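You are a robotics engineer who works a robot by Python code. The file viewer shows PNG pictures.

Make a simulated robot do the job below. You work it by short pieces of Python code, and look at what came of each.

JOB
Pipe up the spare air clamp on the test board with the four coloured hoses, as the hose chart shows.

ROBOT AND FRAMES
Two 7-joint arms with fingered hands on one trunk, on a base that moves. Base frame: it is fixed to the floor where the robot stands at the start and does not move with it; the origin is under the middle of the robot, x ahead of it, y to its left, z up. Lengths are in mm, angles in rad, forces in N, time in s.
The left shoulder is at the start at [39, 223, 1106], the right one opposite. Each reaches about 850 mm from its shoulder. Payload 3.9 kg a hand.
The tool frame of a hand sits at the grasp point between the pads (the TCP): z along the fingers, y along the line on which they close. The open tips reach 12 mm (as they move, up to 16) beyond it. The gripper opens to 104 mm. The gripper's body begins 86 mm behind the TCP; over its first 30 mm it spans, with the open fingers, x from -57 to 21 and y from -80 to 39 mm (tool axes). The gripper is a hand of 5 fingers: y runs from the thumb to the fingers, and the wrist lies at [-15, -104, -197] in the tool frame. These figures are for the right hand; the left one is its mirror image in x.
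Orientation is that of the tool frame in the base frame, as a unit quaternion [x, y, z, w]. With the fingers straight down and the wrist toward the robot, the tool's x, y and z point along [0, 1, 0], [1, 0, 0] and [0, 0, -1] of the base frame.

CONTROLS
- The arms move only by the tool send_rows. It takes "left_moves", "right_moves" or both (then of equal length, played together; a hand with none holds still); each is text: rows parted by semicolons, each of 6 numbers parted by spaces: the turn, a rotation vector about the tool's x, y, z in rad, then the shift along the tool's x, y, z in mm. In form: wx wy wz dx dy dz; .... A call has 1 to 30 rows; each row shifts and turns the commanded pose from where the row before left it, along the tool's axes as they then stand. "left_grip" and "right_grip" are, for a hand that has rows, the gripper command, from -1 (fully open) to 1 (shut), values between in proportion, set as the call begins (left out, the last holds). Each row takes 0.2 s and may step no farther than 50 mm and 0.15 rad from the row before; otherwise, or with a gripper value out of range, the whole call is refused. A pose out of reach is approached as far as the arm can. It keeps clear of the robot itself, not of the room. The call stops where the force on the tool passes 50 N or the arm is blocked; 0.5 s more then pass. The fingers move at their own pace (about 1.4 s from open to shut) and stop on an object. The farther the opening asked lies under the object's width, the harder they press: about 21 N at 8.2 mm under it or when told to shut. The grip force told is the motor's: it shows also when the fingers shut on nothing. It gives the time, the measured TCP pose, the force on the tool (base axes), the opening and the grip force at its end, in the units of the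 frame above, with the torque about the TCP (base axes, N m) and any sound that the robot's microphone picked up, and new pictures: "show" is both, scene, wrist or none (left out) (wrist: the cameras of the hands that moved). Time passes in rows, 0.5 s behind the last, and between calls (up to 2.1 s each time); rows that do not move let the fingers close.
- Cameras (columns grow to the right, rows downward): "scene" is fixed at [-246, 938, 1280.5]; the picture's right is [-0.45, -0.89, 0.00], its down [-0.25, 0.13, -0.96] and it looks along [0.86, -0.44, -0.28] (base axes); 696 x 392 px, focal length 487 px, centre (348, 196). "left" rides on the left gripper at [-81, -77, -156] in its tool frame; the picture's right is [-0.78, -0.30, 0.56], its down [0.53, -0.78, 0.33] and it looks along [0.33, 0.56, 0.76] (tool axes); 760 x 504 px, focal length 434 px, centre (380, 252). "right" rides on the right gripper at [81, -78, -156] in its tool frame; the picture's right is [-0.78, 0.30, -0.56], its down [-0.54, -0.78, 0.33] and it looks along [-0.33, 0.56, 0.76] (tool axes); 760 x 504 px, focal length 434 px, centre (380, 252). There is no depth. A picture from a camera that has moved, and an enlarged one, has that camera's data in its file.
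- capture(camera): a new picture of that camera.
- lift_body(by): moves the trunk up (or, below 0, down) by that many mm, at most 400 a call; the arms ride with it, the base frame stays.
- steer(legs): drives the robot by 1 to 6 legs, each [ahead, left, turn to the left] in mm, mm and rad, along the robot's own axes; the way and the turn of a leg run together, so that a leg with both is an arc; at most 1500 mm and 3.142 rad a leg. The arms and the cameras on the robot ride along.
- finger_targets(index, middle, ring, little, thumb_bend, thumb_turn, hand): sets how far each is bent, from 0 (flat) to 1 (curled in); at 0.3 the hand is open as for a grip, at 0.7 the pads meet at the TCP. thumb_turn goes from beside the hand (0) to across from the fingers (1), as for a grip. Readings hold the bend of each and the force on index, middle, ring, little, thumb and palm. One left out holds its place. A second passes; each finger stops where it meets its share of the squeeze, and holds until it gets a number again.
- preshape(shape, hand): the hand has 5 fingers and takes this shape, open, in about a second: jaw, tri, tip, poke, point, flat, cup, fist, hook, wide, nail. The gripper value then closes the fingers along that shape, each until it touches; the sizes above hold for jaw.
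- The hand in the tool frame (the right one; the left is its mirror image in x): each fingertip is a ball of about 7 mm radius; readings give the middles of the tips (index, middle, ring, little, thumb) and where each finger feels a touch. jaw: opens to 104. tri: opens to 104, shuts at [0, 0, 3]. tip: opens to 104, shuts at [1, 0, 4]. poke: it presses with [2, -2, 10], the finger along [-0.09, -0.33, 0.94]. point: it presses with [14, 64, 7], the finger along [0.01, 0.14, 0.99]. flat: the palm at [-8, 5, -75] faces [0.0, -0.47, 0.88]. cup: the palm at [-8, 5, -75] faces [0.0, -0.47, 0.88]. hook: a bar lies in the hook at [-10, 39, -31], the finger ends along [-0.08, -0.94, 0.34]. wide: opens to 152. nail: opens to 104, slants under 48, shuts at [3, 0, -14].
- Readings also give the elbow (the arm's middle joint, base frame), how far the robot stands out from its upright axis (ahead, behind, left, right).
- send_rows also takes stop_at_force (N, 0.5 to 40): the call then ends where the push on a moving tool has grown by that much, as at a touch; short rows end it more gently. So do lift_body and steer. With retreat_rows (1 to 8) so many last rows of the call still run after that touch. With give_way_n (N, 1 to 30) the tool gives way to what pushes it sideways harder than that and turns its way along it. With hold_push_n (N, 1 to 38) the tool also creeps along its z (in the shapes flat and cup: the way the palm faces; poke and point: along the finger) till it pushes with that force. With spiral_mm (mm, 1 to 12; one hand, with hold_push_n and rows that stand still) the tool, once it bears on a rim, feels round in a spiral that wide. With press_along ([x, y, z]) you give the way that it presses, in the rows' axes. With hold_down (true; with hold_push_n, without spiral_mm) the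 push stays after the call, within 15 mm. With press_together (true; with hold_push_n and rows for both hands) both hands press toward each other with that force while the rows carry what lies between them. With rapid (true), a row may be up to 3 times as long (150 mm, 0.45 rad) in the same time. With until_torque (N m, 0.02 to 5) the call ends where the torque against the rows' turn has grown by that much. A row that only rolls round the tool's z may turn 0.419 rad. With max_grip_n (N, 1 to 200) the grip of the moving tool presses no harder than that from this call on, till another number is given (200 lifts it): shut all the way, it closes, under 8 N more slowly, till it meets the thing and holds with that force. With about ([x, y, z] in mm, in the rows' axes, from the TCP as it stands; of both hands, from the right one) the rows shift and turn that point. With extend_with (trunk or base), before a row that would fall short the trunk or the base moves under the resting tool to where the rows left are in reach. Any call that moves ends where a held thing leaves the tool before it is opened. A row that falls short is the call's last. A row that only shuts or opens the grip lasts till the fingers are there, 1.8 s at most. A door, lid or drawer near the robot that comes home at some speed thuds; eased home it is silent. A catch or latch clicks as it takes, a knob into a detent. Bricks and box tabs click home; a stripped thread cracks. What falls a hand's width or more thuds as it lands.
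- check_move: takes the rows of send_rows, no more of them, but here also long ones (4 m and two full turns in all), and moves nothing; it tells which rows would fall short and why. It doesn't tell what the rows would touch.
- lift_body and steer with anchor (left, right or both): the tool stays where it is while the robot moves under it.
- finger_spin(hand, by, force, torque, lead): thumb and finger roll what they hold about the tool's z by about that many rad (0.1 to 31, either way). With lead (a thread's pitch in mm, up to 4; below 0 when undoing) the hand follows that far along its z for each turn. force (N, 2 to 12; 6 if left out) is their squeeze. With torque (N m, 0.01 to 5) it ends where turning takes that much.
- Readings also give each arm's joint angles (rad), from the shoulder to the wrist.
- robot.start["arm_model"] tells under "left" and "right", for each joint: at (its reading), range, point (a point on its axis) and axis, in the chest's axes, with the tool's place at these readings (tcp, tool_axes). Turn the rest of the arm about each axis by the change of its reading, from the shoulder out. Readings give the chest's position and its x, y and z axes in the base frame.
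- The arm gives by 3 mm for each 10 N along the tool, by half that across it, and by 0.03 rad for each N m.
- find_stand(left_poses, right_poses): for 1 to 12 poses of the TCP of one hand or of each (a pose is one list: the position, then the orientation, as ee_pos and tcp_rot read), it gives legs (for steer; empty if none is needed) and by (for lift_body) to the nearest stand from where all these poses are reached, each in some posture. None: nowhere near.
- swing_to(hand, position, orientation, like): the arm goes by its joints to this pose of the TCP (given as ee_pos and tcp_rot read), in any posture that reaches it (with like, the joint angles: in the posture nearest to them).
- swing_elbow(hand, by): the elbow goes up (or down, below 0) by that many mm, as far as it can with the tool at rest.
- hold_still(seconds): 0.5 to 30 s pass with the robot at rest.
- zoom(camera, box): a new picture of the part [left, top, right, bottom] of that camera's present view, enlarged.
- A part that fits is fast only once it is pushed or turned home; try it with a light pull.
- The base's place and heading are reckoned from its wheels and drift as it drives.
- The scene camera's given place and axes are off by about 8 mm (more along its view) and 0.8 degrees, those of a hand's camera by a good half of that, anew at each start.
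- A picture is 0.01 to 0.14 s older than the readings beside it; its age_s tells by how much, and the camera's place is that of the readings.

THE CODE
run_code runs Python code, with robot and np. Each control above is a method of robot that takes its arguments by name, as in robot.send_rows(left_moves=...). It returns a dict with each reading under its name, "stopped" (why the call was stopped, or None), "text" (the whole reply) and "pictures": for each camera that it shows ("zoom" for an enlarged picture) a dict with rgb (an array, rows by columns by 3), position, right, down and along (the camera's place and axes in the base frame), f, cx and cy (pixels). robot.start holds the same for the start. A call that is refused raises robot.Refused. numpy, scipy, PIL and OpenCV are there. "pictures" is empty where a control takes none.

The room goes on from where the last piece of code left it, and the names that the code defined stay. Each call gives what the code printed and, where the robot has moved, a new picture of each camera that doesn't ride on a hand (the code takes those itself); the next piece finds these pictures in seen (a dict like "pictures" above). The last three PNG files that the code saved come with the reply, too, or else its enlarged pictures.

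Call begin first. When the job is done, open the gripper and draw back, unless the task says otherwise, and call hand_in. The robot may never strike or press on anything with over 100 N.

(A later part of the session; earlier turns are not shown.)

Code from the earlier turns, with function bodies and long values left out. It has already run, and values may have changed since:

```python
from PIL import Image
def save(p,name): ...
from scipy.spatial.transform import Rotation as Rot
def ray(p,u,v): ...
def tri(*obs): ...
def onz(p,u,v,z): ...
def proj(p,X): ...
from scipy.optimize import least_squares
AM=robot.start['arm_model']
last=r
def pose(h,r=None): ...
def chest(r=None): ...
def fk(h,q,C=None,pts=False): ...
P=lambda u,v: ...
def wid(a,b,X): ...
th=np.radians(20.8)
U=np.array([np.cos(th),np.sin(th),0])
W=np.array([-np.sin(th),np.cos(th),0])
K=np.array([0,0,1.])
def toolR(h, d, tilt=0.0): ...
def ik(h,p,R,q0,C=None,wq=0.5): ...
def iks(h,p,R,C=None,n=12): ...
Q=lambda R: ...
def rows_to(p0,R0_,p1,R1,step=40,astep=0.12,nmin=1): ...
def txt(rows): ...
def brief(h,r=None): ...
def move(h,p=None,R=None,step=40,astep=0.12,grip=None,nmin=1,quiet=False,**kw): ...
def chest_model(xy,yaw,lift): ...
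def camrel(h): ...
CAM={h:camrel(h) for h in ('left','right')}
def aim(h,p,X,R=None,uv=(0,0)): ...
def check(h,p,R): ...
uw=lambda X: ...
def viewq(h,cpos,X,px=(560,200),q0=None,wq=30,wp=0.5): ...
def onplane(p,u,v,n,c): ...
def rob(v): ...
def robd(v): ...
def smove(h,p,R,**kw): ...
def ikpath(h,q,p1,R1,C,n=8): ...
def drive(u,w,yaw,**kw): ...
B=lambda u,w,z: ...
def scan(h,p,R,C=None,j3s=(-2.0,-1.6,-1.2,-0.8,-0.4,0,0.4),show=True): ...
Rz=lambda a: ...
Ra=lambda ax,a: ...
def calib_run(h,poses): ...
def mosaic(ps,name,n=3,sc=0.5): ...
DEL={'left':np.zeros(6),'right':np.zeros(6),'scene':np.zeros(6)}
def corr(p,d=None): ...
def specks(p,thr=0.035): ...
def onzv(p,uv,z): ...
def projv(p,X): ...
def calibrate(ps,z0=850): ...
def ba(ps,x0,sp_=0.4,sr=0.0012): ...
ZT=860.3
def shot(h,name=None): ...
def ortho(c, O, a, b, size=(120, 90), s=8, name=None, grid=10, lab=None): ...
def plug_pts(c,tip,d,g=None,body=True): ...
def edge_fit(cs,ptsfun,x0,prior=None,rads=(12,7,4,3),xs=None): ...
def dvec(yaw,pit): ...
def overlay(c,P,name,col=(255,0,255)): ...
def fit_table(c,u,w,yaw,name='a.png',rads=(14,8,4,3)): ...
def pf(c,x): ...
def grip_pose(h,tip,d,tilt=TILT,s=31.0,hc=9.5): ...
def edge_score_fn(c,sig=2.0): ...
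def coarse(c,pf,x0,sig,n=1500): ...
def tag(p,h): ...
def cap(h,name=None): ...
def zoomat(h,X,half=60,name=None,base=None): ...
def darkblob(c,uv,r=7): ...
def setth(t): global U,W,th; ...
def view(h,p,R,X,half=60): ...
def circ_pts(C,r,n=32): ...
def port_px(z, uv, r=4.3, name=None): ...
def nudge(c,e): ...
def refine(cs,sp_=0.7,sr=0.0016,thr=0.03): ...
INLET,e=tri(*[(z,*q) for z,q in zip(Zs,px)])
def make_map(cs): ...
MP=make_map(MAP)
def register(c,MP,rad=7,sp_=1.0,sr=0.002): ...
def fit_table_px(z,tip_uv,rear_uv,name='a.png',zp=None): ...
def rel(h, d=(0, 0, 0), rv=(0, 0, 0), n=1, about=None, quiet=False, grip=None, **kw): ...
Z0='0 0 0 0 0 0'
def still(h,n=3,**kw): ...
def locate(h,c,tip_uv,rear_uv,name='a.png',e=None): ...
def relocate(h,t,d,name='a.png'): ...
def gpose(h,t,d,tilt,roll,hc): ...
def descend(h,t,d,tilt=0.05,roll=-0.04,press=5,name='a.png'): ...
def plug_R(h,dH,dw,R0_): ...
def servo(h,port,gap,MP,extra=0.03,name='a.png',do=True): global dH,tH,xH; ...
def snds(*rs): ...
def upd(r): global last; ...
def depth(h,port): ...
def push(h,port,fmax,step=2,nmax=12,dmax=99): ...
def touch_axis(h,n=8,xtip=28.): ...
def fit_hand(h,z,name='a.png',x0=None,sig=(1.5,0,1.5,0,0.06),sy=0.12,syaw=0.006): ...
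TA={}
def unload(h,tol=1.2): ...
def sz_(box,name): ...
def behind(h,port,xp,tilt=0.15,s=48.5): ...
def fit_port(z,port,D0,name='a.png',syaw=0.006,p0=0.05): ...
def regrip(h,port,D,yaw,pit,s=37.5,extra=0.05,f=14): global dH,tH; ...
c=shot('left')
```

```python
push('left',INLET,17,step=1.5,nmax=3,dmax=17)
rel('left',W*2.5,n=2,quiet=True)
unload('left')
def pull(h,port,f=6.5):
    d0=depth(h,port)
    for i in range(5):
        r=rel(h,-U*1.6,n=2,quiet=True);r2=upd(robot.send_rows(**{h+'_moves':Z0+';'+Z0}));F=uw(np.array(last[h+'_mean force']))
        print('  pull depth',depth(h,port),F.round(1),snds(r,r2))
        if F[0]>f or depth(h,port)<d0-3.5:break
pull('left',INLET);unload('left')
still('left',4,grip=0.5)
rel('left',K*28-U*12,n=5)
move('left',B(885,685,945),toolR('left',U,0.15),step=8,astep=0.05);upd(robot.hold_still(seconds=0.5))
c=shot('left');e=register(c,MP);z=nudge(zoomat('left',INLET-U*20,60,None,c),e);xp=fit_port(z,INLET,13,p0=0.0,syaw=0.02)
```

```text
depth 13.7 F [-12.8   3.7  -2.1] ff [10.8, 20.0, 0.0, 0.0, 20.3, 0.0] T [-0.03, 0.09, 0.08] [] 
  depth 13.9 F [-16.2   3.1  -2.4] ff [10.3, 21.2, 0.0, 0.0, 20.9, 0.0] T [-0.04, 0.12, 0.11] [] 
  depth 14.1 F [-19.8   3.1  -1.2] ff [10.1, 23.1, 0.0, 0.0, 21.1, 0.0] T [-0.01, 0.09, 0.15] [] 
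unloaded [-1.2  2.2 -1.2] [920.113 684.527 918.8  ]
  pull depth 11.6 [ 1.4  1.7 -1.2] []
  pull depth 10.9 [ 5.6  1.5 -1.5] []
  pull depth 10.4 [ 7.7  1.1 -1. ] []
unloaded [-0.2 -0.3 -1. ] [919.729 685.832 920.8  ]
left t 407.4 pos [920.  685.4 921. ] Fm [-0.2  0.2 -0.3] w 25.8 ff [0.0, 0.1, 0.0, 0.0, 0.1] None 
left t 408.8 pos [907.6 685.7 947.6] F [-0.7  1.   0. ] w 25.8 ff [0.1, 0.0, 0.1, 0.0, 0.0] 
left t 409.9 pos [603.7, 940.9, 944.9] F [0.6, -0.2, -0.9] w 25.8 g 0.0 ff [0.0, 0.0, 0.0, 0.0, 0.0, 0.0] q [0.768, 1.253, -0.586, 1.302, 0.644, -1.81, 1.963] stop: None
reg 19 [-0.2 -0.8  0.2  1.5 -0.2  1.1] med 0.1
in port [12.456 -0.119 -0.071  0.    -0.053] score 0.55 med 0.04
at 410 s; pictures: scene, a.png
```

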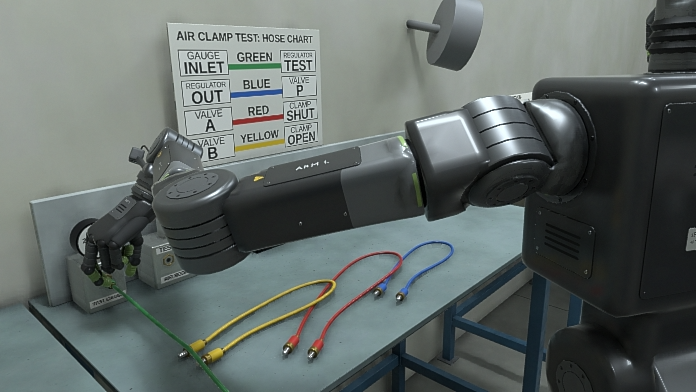

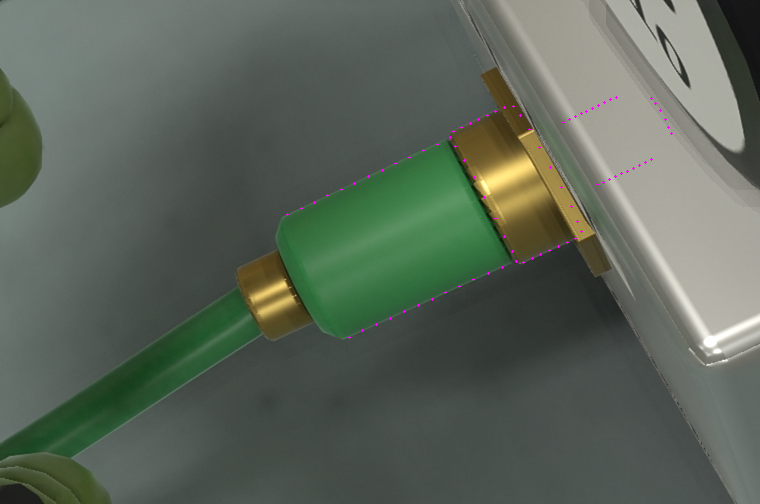

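```python
move('left',B(760,660,990),toolR('left',dvec(-0.3,0),0.15),step=25,astep=0.08);upd(robot.hold_still(seconds=0.5))
c=shot('left','a.png')
b_=sz_([140,300,290,392],'b.png')
smove('left',B(720,640,1080),toolR('left',dvec(-1.2,0),0.1),step=25,astep=0.1)
drive(0,295,-0.545)
drive(0,295,0.55)
```

```text
left t 412.7 pos [491.9, 876.6, 992.2] F [0.1, -0.1, -0.5] w 25.8 g 0.0 ff [0.1, 0.0, 0.1, 0.1, 0.1, 0.0] q [0.511, 1.885, -0.714, 2.016, 1.101, -1.501, 2.232] stop: None
left t 415.9 pos [464.9, 845.6, 1079.6] F [0.2, -0.4, -0.7] w 25.8 g 0.1 ff [0.0, 0.1, 0.0, 0.0, 0.1, 0.1] q [0.801, 2.278, -0.894, 2.136, 1.442, -0.902, 1.173] stop: None
base [  1. 299.   0.] -0.546 None [371.0, 369.0, 628.0, 586.0]
base [  1. 296.   0.] 0.579 None [373.0, 368.0, 629.0, 585.0]
at 421 s; pictures: scene, a.png, b.png
```

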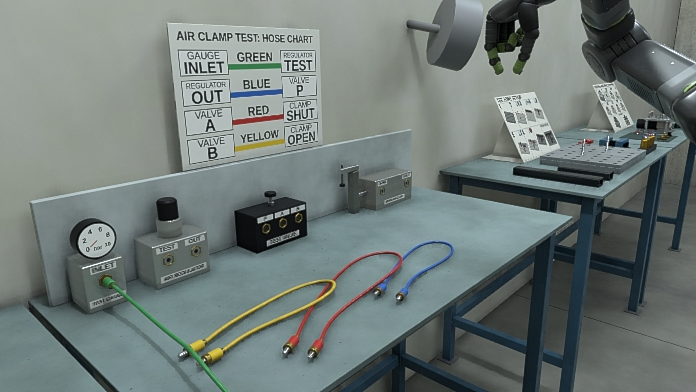

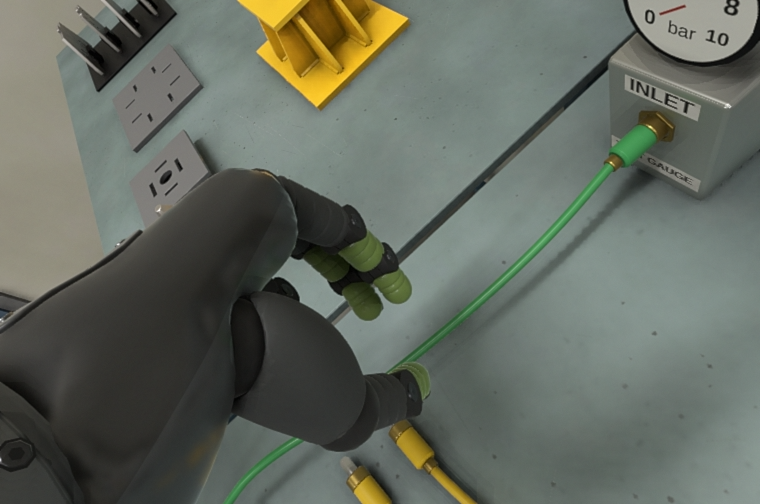

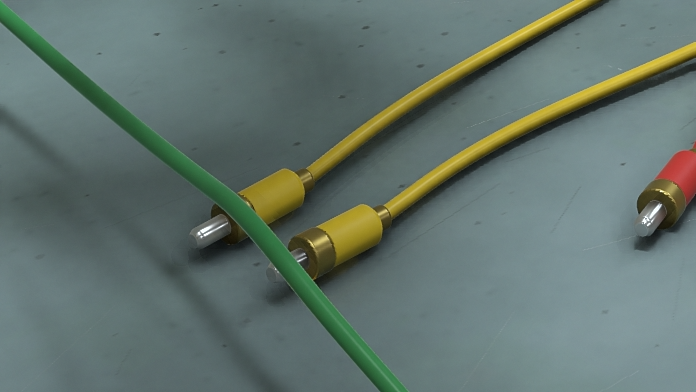

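```python
def torob(X):
    x,y,a=last['robot x, y, heading'];return Rz(-a)@(X-np.array([x,y,0]))
for q in ([0,0.3,0,0.9,0,0,0],[-0.3,0.35,0,1.4,1.5,-0.5,0.3],[-0.4,0.4,0.2,1.3,1.5,-0.6,0.3]):
    p,R,pts=fk('left',np.array(q),None,True);print(torob(p).round(0),torob(pts[3]).round(0),torob(pts[5]).round(0),torob(p+R@CAM['left'][0]).round(0))
print(last['right_joint angles'],last['chest position'])
def chest_at(u,w,yaw):
    x,y,a=last['robot x, y, heading'];cp,cR=chest();Rr=Rz(th+yaw-a);return B(u,w,0)+Rr@(cp-np.array([x,y,0])),Rr@cR
def scan(h,p,R,C=None,j3s=(-1.6,-1.2,-0.8,-0.4),q0=None,show=True):
    lo,hi=np.array(AM[h]['range']).T;out=[]
    for j3 in j3s:
        best=None
        seeds=[q0] if q0 is not None else [[1.2,0.9,j3,1.3,s5,s6,s7] for s5,s6,s7 in ((0.8,-1.7,2.0),(1.5,-1.3,0.3),(-1.5,1.5,-1.5),(-0.8,1.7,-2.0))]
        for q1 in seeds:
            def f(q):
                a,B_=fk(h,q,C);return np.r_[a-p,300*Rot.from_matrix(B_@R.T).as_rotvec(),100*(q[2]-j3)]
            s=least_squares(f,np.array(q1,float),bounds=(lo-.5,hi+.5),max_nfev=40);q=s.x;m=np.minimum(q-lo,hi-q).min();e=np.linalg.norm(s.fun[:6])
            if e<3 and not any(np.allclose(q,o[0],atol=.05) for o in out):
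                pts=fk(h,q,C,True)[2];out.append((q,e,m,pts[3]))
                if show:print(len(out)-1,q.round(2),'margin',round(m,2),'elbow',uw(pts[3]).round(0))
    return out
C=chest_at(170,450,0.55)
print('pick');scan('right',B(708,650,872),toolR('right',W,0.05),C,j3s=(-1.2,-0.6))
print('insert');scan('right',B(930,-100,919),toolR('right',U,0.05),chest_at(200,300,0.55),j3s=(-1.2,-0.6));
```

```text
[389. 410. 506.] [ 24. 315. 873.] [243. 376. 672.] [278. 294. 611.]
[340. 236. 616.] [-67. 330. 889.] [190. 355. 730.] [280. 320. 778.]
[274. 348. 580.] [-94. 349. 905.] [132. 441. 725.] [232. 414. 755.]
[2.468, 1.175, -1.503, 2.053, -1.503, 2.016, -1.911] [-111.8, 256.8, 1186.6]
pick
0 [ 1.09  0.36 -1.2   1.51  0.43 -1.64  1.53] margin 0.37 elbow [ 589.  324. 1039.]
1 [ 1.09  0.36 -1.2   1.51 -2.71  1.64 -1.61] margin 0.15 elbow [ 589.  324. 1039.]
2 [ 0.73  0.08 -0.6   1.51 -0.11 -1.72  1.05] margin 0.29 elbow [501. 367. 947.]
3 [ 0.73  0.08 -0.6   1.51 -3.25  1.72 -2.09] margin -0.39 elbow [501. 367. 947.]
insert
0 [ 1.24  1.14 -1.2   0.87  0.79 -1.64  1.85] margin 0.37 elbow [ 609.  -56. 1137.]
1 [ 1.24  1.13 -1.2   0.87 -2.35  1.64 -1.29] margin 0.37 elbow [ 609.  -56. 1137.]
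2 [ 0.97  1.03 -0.6   0.87  0.42 -1.74  1.71] margin 0.27 elbow [ 606.  -42. 1095.]
3 [ 0.97  1.03 -0.6   0.87 -2.72  1.74 -1.43] margin 0.14 elbow [ 606.  -42. 1095.]
at 421 s; pictures: none, as the robot has not moved
```

```python
def swingq(h,q):
    p,R=fk(h,np.array(q,float));r=upd(robot.swing_to(hand=h,position=[float(v) for v in p],orientation=Q(R),like=[float(v) for v in q]));brief(h);print(uw(pose(h)[0]).round(0));return r
QT=[-0.4,0.4,0.2,1.3,1.5,-0.6,0.3]
swingq('left',QT)
o=scan('right',B(600,380,1080),toolR('right',W,0.25),j3s=(-1.2,),q0=[1.09,0.36,-1.2,1.51,0.43,-1.64,1.53])
swingq('right',o[0][0])
upd(robot.preshape(shape='tri',hand='right'));still('right',5,grip=0.5);print(last['right_fingertips'])
```

```text
left t 426.3 pos [-210.9, 708.0, 579.7] F [0.5, 0.1, 0.4] w 25.8 g 0.1 ff [0.0, 0.0, 0.0, 0.1, 0.1, 0.0] q [-0.403, 0.407, 0.19, 1.306, 1.501, -0.59, 0.302] stop: None
[ 39. 738. 580.]
0 [ 1.51  0.89 -1.2   1.81  0.96 -1.58  1.48] margin 0.43 elbow [ 455.   31. 1175.]
right t 432.6 pos [438.6, 558.3, 1080.1] F [0.9, 0.4, -0.4] w 15.4 g 0.0 ff [0.1, 0.0, 0.0, 0.1, 0.0, 0.0] q [1.536, 0.897, -1.222, 1.815, 0.977, -1.571, 1.482] stop: None
[ 601.  378. 1080.]
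right t 435.7 pos [ 600.8  378.3 1079.9] Fm [-0.1  0.  -0. ] w 25.4 ff [0.0, 0.1, 0.0, 0.1, 0.1] None 
[[8.1, 20.6, 4.0], [-8.8, 20.6, 4.8], [-25.0, -7.4, -54.5], [-37.4, -7.9, -60.1], [-0.5, -21.2, 2.9]]
at 436 s; pictures: scene
```

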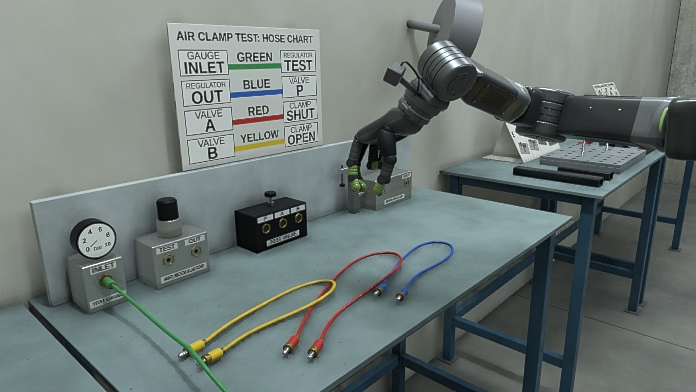

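```python
drive(190,400,0.55)
CR=calib_run('right',[(B(740,450,960),toolR('right',W,0.2)),(B(800,400,935),toolR('right',dvec(1.0,0),0.2)),(B(800,330,935),toolR('right',dvec(0.6,0),0.35)),
 (B(820,300,940),Ra(U,-0.3)@toolR('right',dvec(0.4,0),0.3)),(B(800,280,935),Ra(U,0.3)@toolR('right',dvec(0.3,0),0.45)),(B(810,260,930),toolR('right',dvec(0.1,0),0.3)),
 (B(830,350,930),toolR('right',dvec(1.2,0),0.0)),(B(790,420,950),Ra(W,-0.3)@toolR('right',dvec(1.3,0),0.3))])
brief('right');mosaic(CR,'a.png')
xr=calibrate(CR,860)
```

```text
base [185. 392.   0.] 0.549 None [597.0, 367.0, 501.0, 543.0]
right t 454.2 pos [601.5, 660.4, 950.4] F [0.1, 0.1, -1.2] w 25.4 g 0.1 ff [0.1, 0.0, 0.1, 0.0, 0.0, 0.1] q [1.487, 1.018, -1.758, 2.077, 0.368, -1.447, 2.185] stop: None
[38, 19, 29, 24, 55, 42, 27, 26]
19 236 [  0.348  -0.802 -11.051] [-5.951 -4.318 -3.449] 860.591319979126 med px 0.6190586428987359 [0.307 0.478 0.307 0.001 0.001 0.001 0.184]
19 240 [  0.437  -0.888 -11.131] [-6.175 -4.776 -3.881] 860.6433938902443 med px 0.6084154882146038 [0.298 0.469 0.304 0.001 0.001 0.001 0.18 ]
18 236 [  0.457  -0.953 -11.152] [-6.367 -4.839 -3.714] 860.6642122065249 med px 0.6107949916291773 [0.297 0.47  0.306 0.001 0.001 0.001 0.18 ]
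at 454 s; pictures: scene, a.png
```

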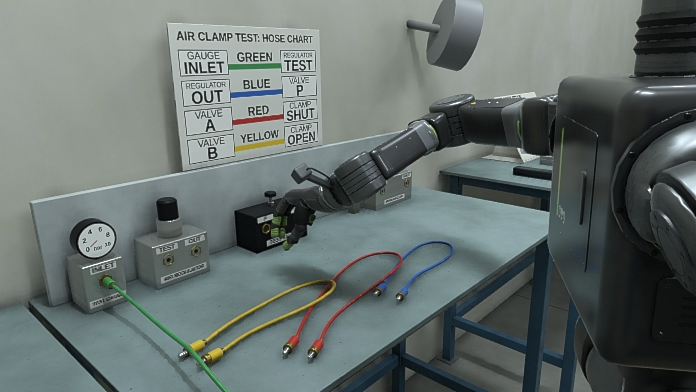

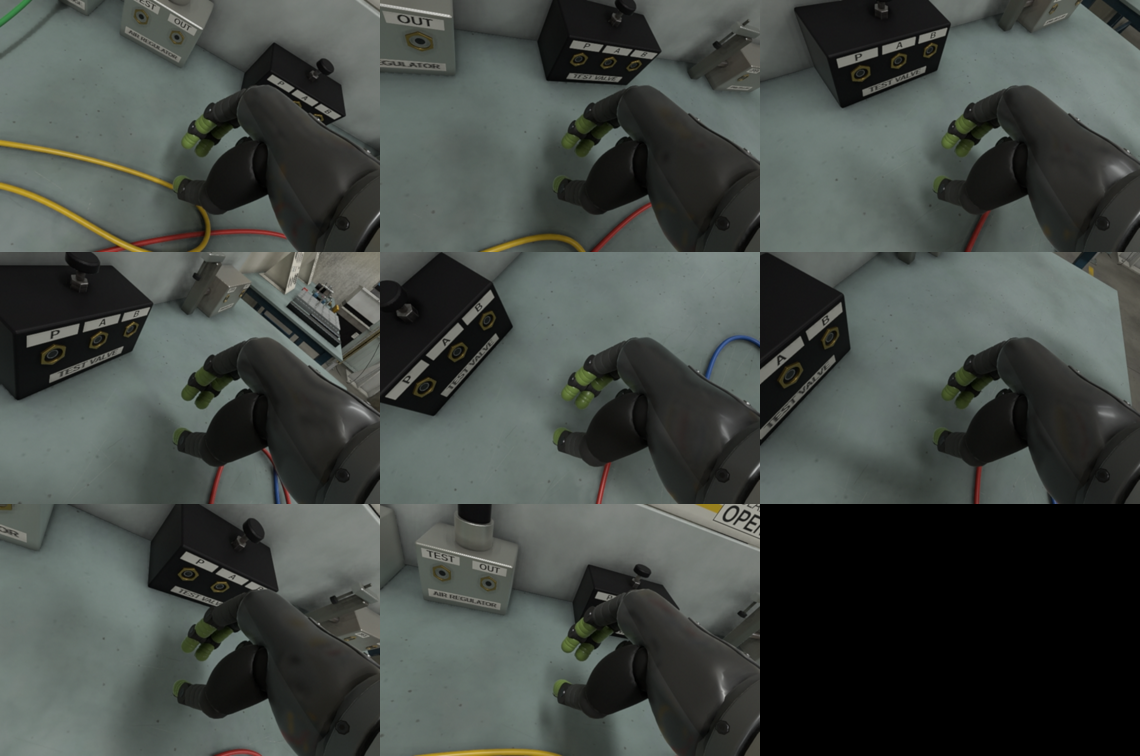

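```python
xr2,CRc=ba(CR,xr,sp_=0.6,sr=0.0014)
DEL['right']=xr2[:6]
def blob(i,u,v,r=7): return (CRc[i],*darkblob(CRc[i],(u,v),r))
mosaic([CR[2],CR[7]],'a.png',n=2,sc=1);mosaic([CR[3],CR[4]],'b.png',n=2,sc=1)
smove('right',B(780,380,1030),Ra(W,-0.45)@toolR('right',dvec(1.0,0),0.35),step=20);upd(robot.hold_still(seconds=0.5));CH=shot('right','c.png')
```

```text
240 [ -1.587   1.585 -10.822] [ 0.953 -0.17  -6.409] 859.7252241103458 med px 0.06974238727506328 [0.816 1.098 1.414 1.406 1.548 2.156 1.201]
243 [ -1.605   1.597 -10.837] [ 1.017 -0.177 -6.528] 859.7285820046466 med px 0.06991689874740363 [0.815 1.098 1.414 1.398 1.547 2.141 1.201]
[[-0.082 -0.408 -0.53   0.582 -0.037 -0.449]
 [ 0.005 -0.692 -0.576 -0.497  0.558  0.823]
 [-0.351  0.297 -0.492 -0.541  1.072 -0.668]
 [ 0.399  0.314 -0.413  0.368  0.604  0.532]
 [-0.02  -0.415  0.494  0.096 -0.9   -0.28 ]
 [-0.26   0.01   0.614  0.496 -0.449 -0.191]
 [ 0.208  0.465  0.527  0.134 -0.786  0.276]
 [ 0.102  0.43   0.375 -0.461 -0.329 -0.232]]
right t 455.8 pos [607.6, 620.6, 1031.3] F [0.2, 0.7, 0.9] w 25.4 g 0.0 ff [0.1, 0.0, 0.0, 0.0, 0.0, 0.1] q [1.546, 1.073, -1.688, 2.253, 0.311, -1.773, 2.396] stop: None
at 456 s; pictures: scene, a.png, b.png, c.png
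```

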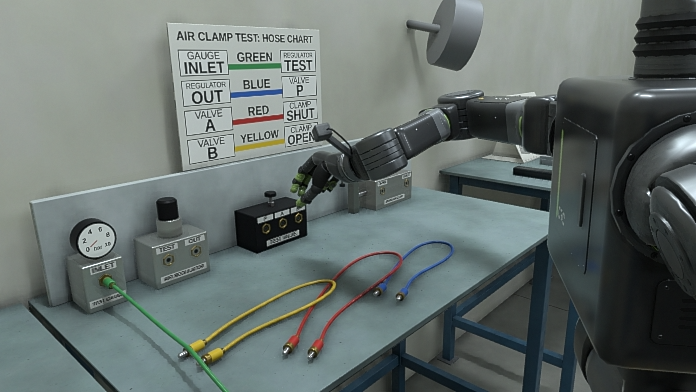

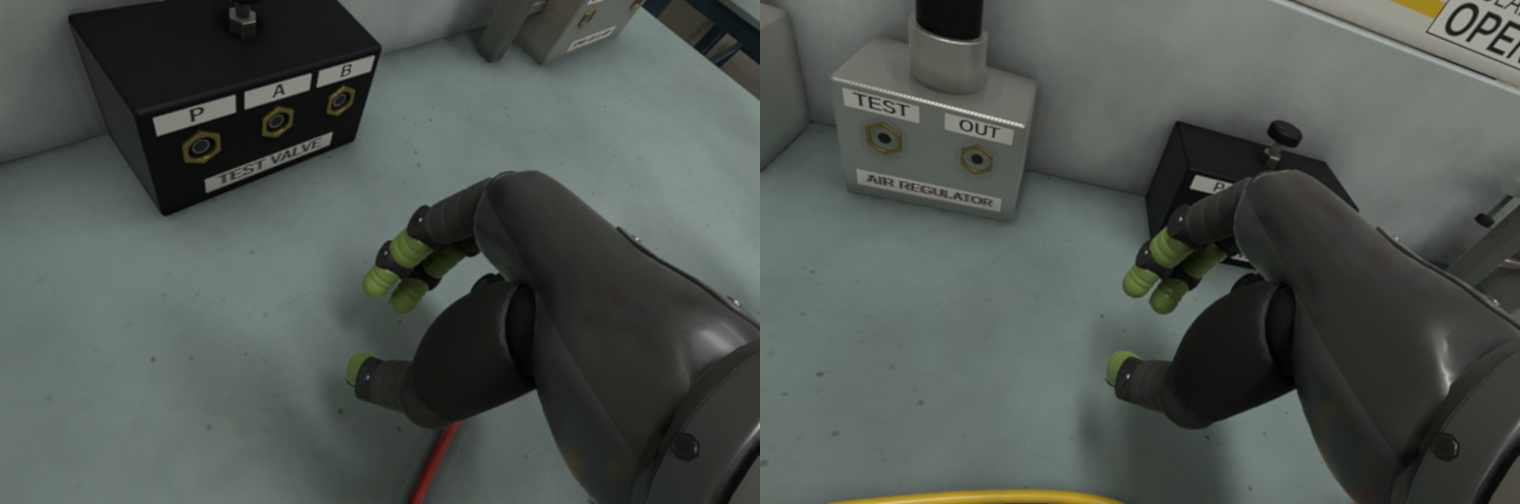

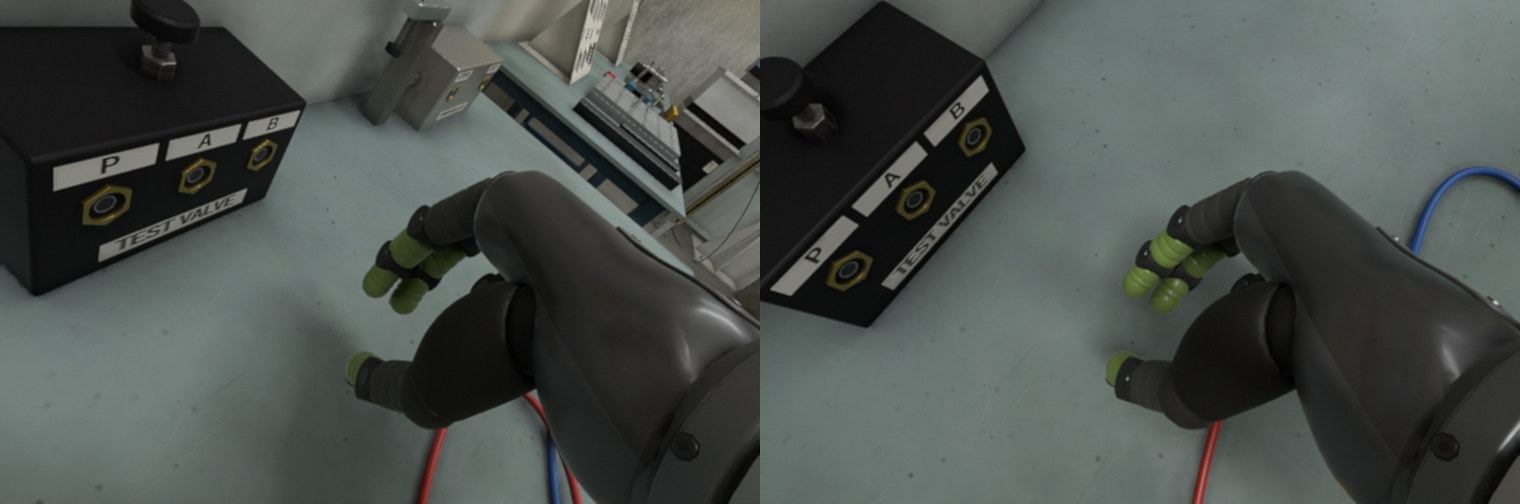

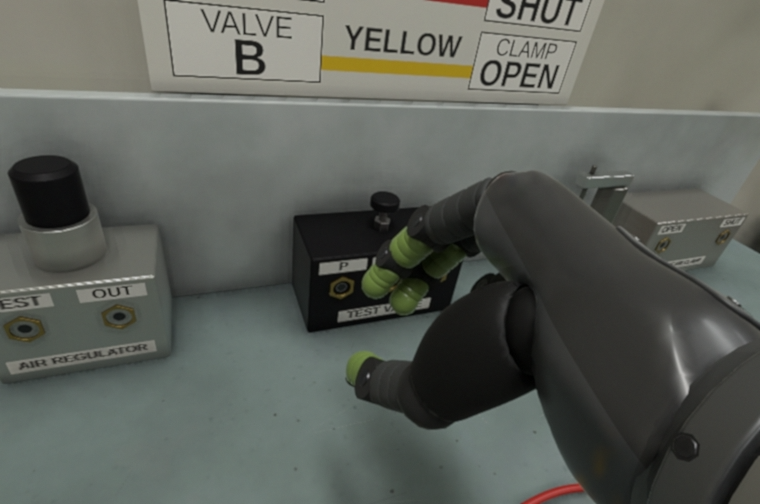

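```python
PT={}
for n,obs in dict(P=[(2,202,147),(3,107,204),(4,90,270)],A=[(2,278,122),(3,197,176),(4,155,199)],B=[(2,341,101),(3,262,155),(4,215,136)]).items():
    X,e=tri(*[(CRc[i],u+.5,v+.5) for i,u,v in obs]);PT[n]=X;print(n,uw(X),e)
for n,(u,v,u2,v2) in dict(TEST=(124,138,25,329),OUT=(217,159,119,317)).items():
    print(n,uw(onz(CRc[7],*darkblob(CRc[7],(u,v),6),915)),uw(tri((CRc[7],u,v),(CH,u2,v2))[0]))
print('OPEN/SHUT',uw(onz(CH,665,245,915)),uw(onz(CH,726,237,915)))
print('foot',uw(onz(CH,175,297,ZT)),uw(onz(CH,290,283,ZT)))
ub=uw(PT['A'])[0]+80
for u,v in [(0,97),(300,104),(600,112),(151,91),(568,104)]: print('top',uw(onplane(CH,u,v,U,ub)))
print('chart OPEN label corner',uw(tri((CH,467,88),(CRc[7],667,31))[0]),'button',uw(tri((CH,385,198),(CRc[7],525,131))[0]))
for zz in (0,10,20): print('chart left edge',uw(onplane(CH,151,91,U,ub+zz)),uw(onplane(CH,139,0,U,ub+zz)),uw(onplane(CH,568,104,U,ub+zz)),uw(onplane(CH,604,0,U,ub+zz)))
```

```text
P [945.358 344.803 914.962] [0.2, 0.4, 0.2]
A [946.612 294.853 914.805] [0.4, 0.1, 0.5]
B [947.662 244.844 914.753] [0.3, 0.0, 0.3]
TEST [940.326 584.808 915.   ] [939.519 584.866 915.836]
OUT [941.766 525.022 915.   ] [936.909 524.348 918.676]
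OPEN/SHUT [953.551 -84.062 915.   ] [ 955.894 -205.004  915.   ]
foot [1024.931  495.006  860.3  ] [1027.142  378.644  860.3  ]
top [1026.612  582.671 1055.674]
top [1026.612  372.606 1057.238]
top [1026.612   33.482 1058.649]
top [1026.612  486.889 1063.585]
top [1026.612   82.846 1066.074]
chart OPEN label corner [1034.38   206.619 1075.284] button [994.692 293.891 978.891]
chart left edge [1026.612  486.889 1063.585] [1026.612  485.273 1124.575] [1026.612   82.846 1066.074] [1026.612   84.985 1164.076]
chart left edge [1036.612  487.933 1060.81 ] [1036.612  486.274 1123.41 ] [1036.612   73.223 1063.364] [1036.612   75.419 1163.953]
chart left edge [1046.612  488.976 1058.035] [1046.612  487.275 1122.245] [1046.612   63.6   1060.655] [1046.612   65.853 1163.831]
at 456 s; pictures: none, as the robot has not moved
```

```python
setth(0.365);print({k:uw(v).round(1) for k,v in PT.items()})
MPV=make_map(CRc)
smove('right',B(740,600,930),toolR('right',W,0.15),step=25);upd(robot.hold_still(seconds=0.6))
c=shot('right','a.png')
```

```text
{'P': array([952.7, 323.9, 915. ]), 'A': array([952.9, 274. , 914.8]), 'B': array([952.8, 223.9, 914.8])}
right t 459.1 pos [476.4, 826.3, 929.1] F [0.5, -0.1, 0.1] w 25.4 g 0.2 ff [0.1, 0.0, 0.0, 0.0, 0.0, 0.0] q [1.501, 0.442, -1.63, 1.58, 0.815, -1.435, 1.808] stop: None
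at 460 s; pictures: scene, a.png
```

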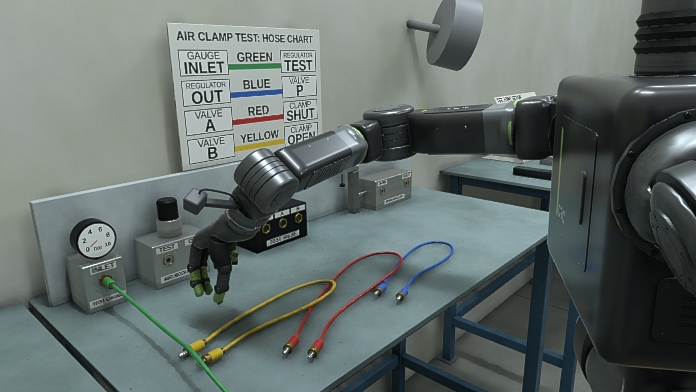

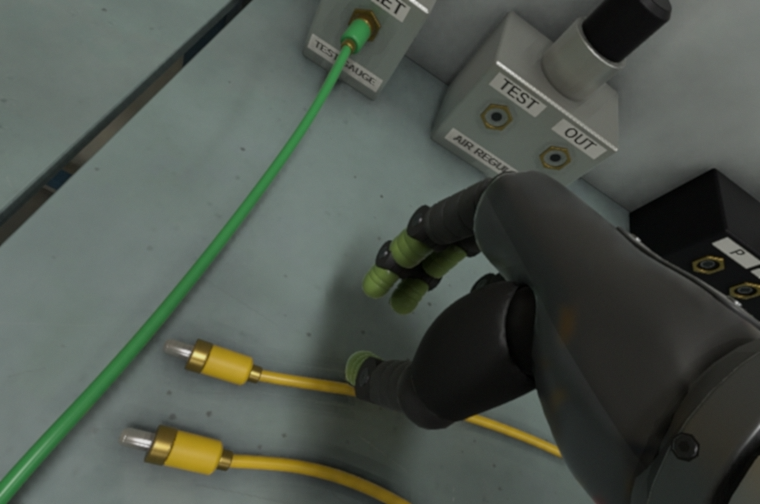

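```python
t,d=locate('right',c,(168,347),(252,371),name='b.png')
t,d=descend('right',t,d,tilt=0.06,roll=0.0,press=5)
```

```text
plug [708.405 683.067   1.691   0.036   0.002] score 0.8 med 0.29
plug [707.352 683.248   1.683   0.073  -0.007] score 0.73 med 0.64
correct [-0.507 -0.116 -7.743] [ 0.    0.   -0.01]
right t 465.0 pos [711.7 653.5 873.7] F [-0.3  0.1 -0.3] w 25.4 ff [0.1, 0.0, 0.1, 0.0, 0.0] 
  NEW stopped in row 10 (right hand) the force on the tool changed by as much as was asked; the commanded pose now lies on the row's line, as far along as the tool got
right t 467.5 pos [712.2 652.9 872.7] F [ 1.  -1.   2.8] w 24.5 ff [0.1, 2.4, 0.0, 0.1, 0.0] stopped in row 10 (right hand): the force on the tool changed by as much as was asked; the commanded pose now lies on the row's line, as far along as the tool got
[None, [-12.0, 18.1, 11.6], None, None, None] [[8.1, 20.6, 4.0], [-8.1, 19.1, 4.0], [-25.0, -7.4, -54.5], [-37.4, -7.9, -60.1], [-0.5, -21.2, 2.9]]
at 468 s; pictures: scene, b.png, a.png
```

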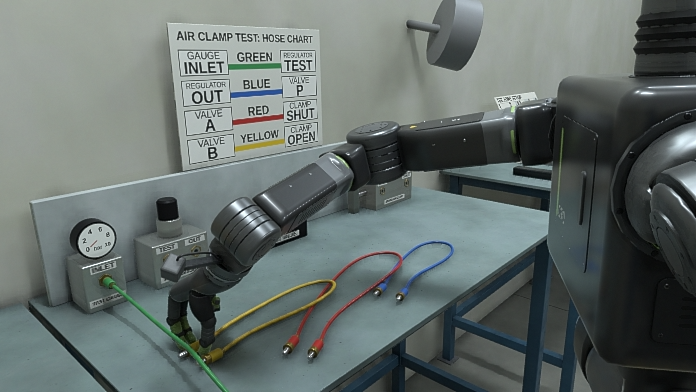

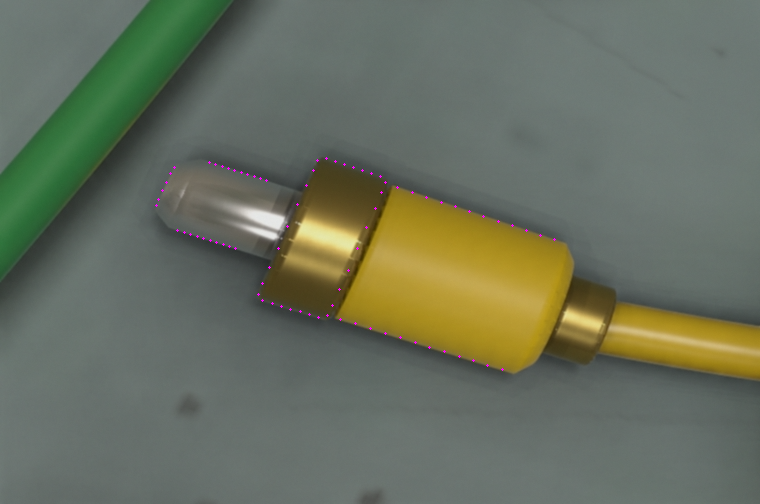

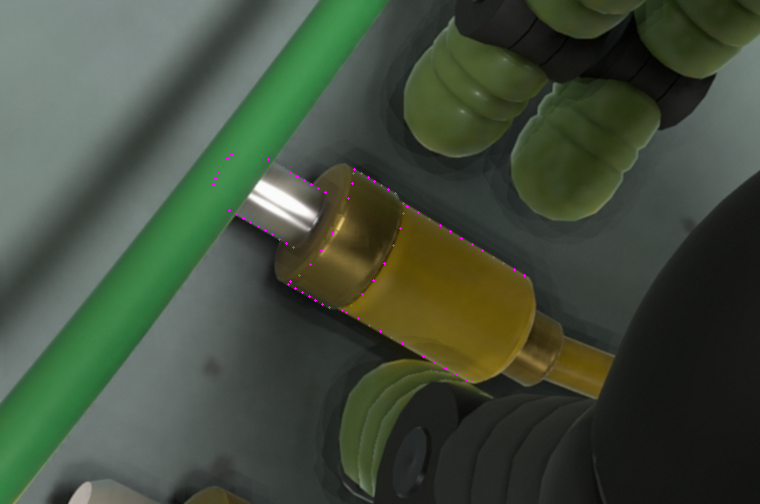

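```python
def close_lift(h,f=13):
    for i in range(3):
        rel(h,-K*1.1,n=2,quiet=True);upd(robot.send_rows(**{h+'_moves':Z0+';'+Z0}));tc=last.get(h+'_touch') or [None]*5
        print('  press',last[h+'_mean force'][2],last[h+'_finger forces'])
        if last[h+'_mean force'][2]>5.5 and tc[4] or last[h+'_mean force'][2]>8:break
    still(h,6,grip=1,max_grip_n=7);still(h,4,grip=1,max_grip_n=f)
    rel(h,K*8,n=6,quiet=True);still(h,2);print(last[h+'_fingertips'])
close_lift('right')
TA['right']=touch_axis('right',n=6,xtip=29.5)
c=shot('right');z=zoomat('right',pose('right')[0]+d*12,65,None,c)
fit_hand('right',z,x0=[-1,-2,4,0,0.03],sy=3,syaw=0.2,name=None)
tH,dH,xH=fit_hand('right',z,x0=[-1,-2,4,0,0.03])
```

```text
press 3.45 [0.0, 3.4, 0.1, 0.0, 0.0, 0.0]
  press 3.17 [0.0, 3.3, 0.0, 0.0, 0.0, 0.1]
  press 5.19 [0.0, 5.6, 0.0, 0.1, 0.0, 0.1]
right t 473.3 pos [711.7 652.7 873.1] Fm [ 1.4 -0.2  5.5] w 10.0 ff [5.3, 6.6, 0.1, 0.0, 8.0] [[9.0, 6.8, 6.1], [-11.4, 9.2, 8.3], None, None, [0.6, -10.1, 3.5]] 
right t 474.2 pos [711.5 652.9 873.2] Fm [ 1.3 -0.4  4.8] w 8.5 ff [10.0, 7.3, 0.0, 0.0, 13.0] [[7.9, 6.2, 6.0], [-11.2, 8.2, 6.4], None, None, [0.5, -8.6, 3.0]] 
right t 476.2 pos [713.  654.7 876.9] Fm [-0.2  0.1 -0.5] w 8.6 ff [8.2, 5.4, 0.0, 0.0, 13.2] [[9.3, 5.0, 3.4], [-10.0, 6.4, 3.8], None, None, [-0.1, -9.2, 3.5]] 
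[[9.5, 9.8, 5.3], [-8.4, 12.0, 4.2], [-24.9, -4.3, -66.3], [-36.3, -6.4, -70.7], [0.2, -13.1, 3.5]]
touch [[9.2, 4.9, 4.1], [-9.9, 6.9, 3.3], [0.4, -9.2, 3.2]] y -1.75 yaw -0.13 pen -0.03 z 3.5
in hand [ 0.19  -3.271  2.291 -0.112  0.013] score 0.48 med 0.04 tip [30.993 -6.745  2.681]
in hand [-0.788 -1.743  5.299 -0.134 -0.025] score 0.47 med 0.07 tip [29.923 -5.895  4.527]
at 479 s; pictures: scene, a.png
```

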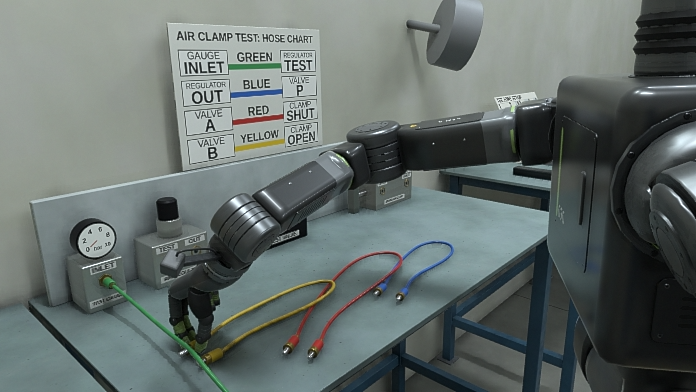

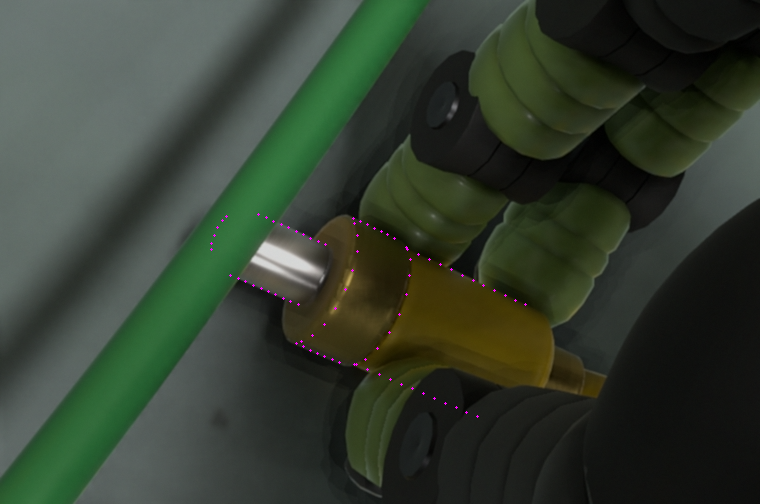

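```python
def path(h,wps,tilt=0.1,step=12,astep=0.05,pics=None):
    ims=[]
    for u,w,z_,yaw in wps:
        r=smove(h,B(u,w,z_),toolR(h,dvec(yaw,0),tilt),step=step,astep=astep,quiet=True)
        if r is None or r['stopped']: break
        ims.append(robot.capture(camera='scene')['pictures']['scene']['rgb'][150:,:560])
    brief(h)
    while len(ims)%2: ims.append(np.zeros_like(ims[0]))
    if ims: Image.fromarray(np.vstack([np.hstack(ims[i:i+2]) for i in range(0,len(ims),2)])).save(pics or 'a.png')
path('right',[(728,628,882,1.6),(790,590,905,1.35),(845,510,925,1.0),(862,400,940,0.7)])
```

```text
right t 487.2 pos [662.3, 682.1, 938.9] F [-0.1, 0.6, 0.1] w 8.8 g 13.3 ff [8.0, 5.4, 0.0, 0.0, 13.0, 0.0] q [1.497, 0.681, -1.562, 1.389, 0.901, -1.752, 2.112] stop: None
at 487 s; pictures: scene, a.png
```

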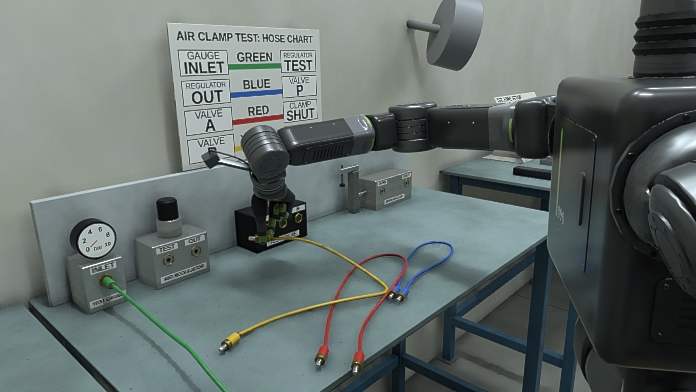

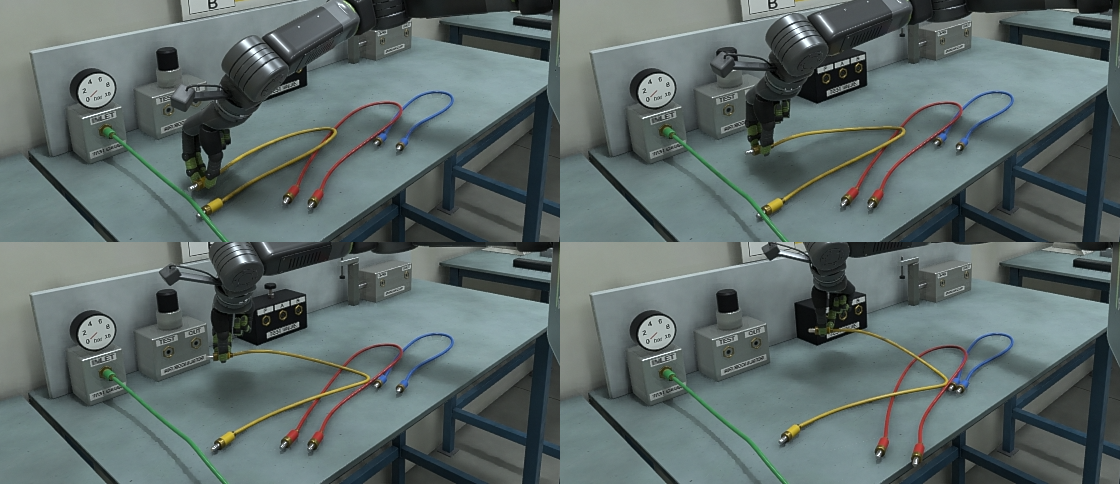

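```python
a_=sz_([290,225,490,392],'a.png')
upd(robot.hold_still(seconds=1.0))
b_=sz_([290,225,490,392],'b.png')
```

```text
at 491 s; pictures: scene, a.png, b.png
```

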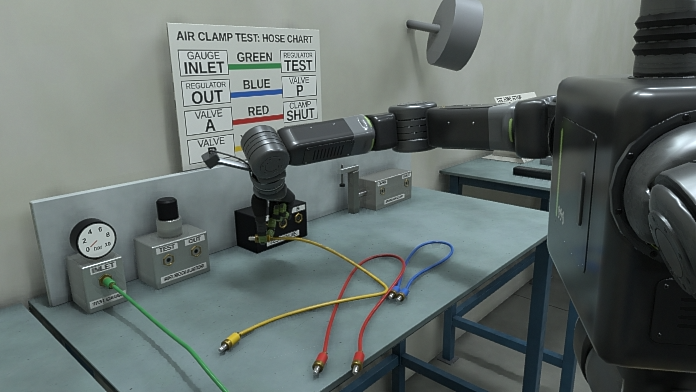

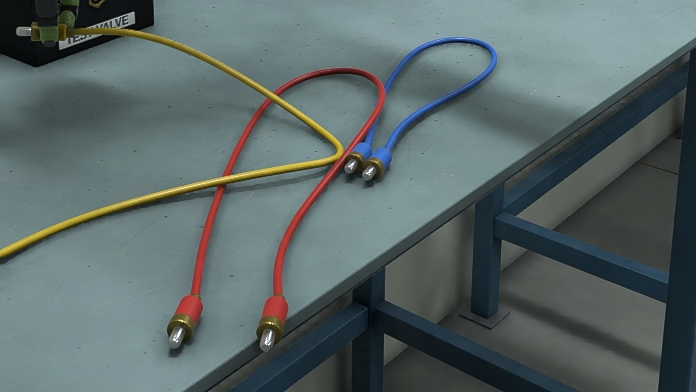

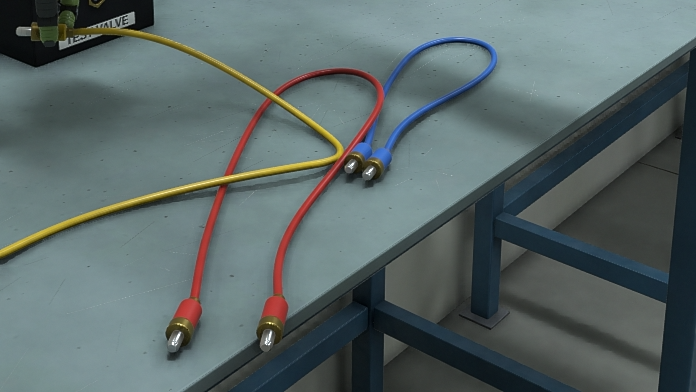

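```python
def path(h,wps,step=12,astep=0.05,pics=None,crop=(0,392,0,696)):
    ims=[]
    for u,w,z_,yaw,tilt in wps:
        r=smove(h,B(u,w,z_),toolR(h,dvec(yaw,0),tilt),step=step,astep=astep,quiet=True)
        if r is None or r['stopped']: break
        ims.append(robot.capture(camera='scene')['pictures']['scene']['rgb'][crop[0]:crop[1],crop[2]:crop[3]])
    brief(h)
    while len(ims)%2: ims.append(np.zeros_like(ims[0]))
    if ims: Image.fromarray(np.vstack([np.hstack(ims[i:i+2]) for i in range(0,len(ims),2)])).save(pics or 'a.png')
path('right',[(870,405,1010,0.8,0.2),(870,400,1080,0.85,0.35)],step=8)
```

```text
right t 495.3 pos [667.9, 684.3, 1078.6] F [0.0, -0.2, 0.4] w 8.0 g 12.8 ff [7.8, 5.0, 0.1, 0.1, 12.5, 0.1] q [1.66, 0.841, -1.445, 1.627, 0.887, -1.726, 2.035] stop: None
at 495 s; pictures: scene, a.png
```

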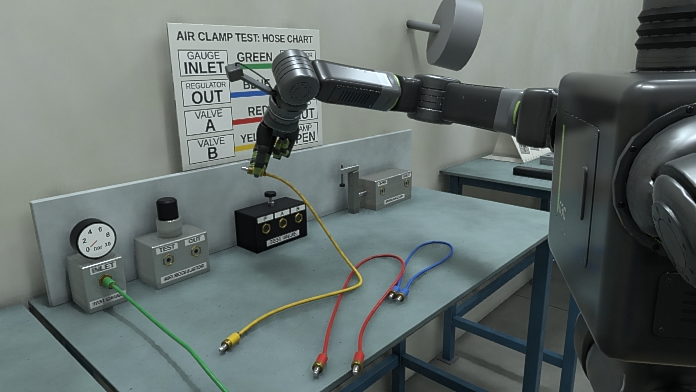

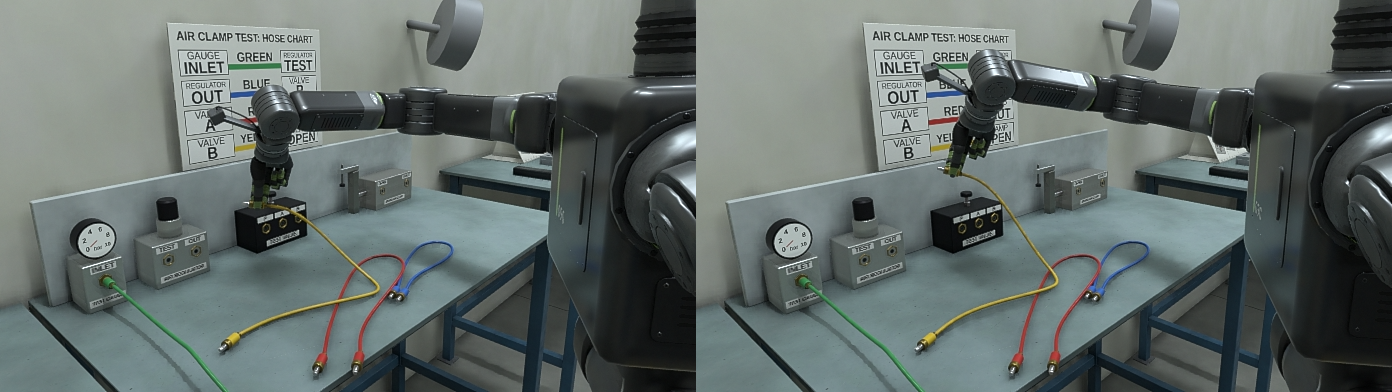

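```python
path('right',[(890,420,1200,0.8,0.6),(900,420,1310,0.7,0.8)],step=10)
```

```text
right t 502.1 pos [689.7, 713.6, 1311.1] F [-0.4, -0.9, -0.8] w 8.8 g 13.3 ff [8.9, 4.4, 0.0, 0.0, 13.2, 0.0] q [1.948, 0.721, -1.3, 1.426, 0.796, -1.761, 2.107] stop: None
at 502 s; pictures: scene, a.png
```

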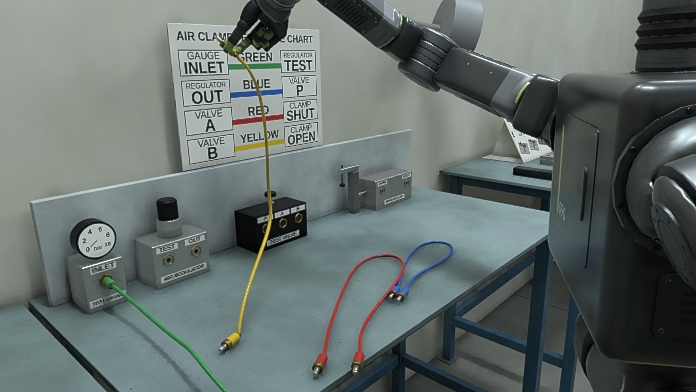

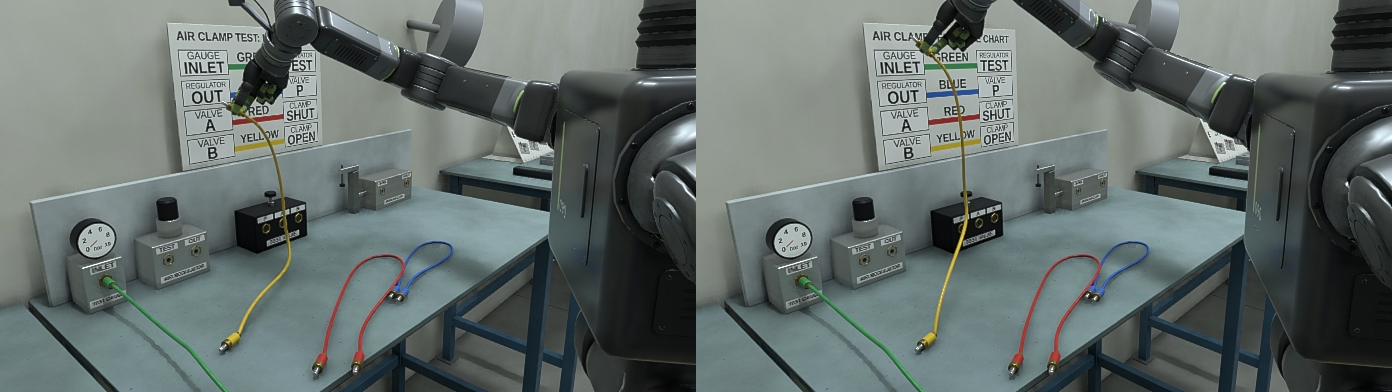

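```python
path('right',[(920,330,1330,0.6,0.8),(920,200,1330,0.45,0.8),(910,90,1250,0.35,0.7),(900,10,1140,0.25,0.55)],step=10)
```

```text
right t 515.1 pos [836.2, 334.1, 1139.7] F [-0.5, 0.4, -0.4] w 9.2 g 13.0 ff [8.9, 4.6, 0.1, 0.0, 13.3, 0.1] q [1.703, 1.529, -1.332, 1.597, 0.799, -1.632, 1.943] stop: None
at 515 s; pictures: scene, a.png
```

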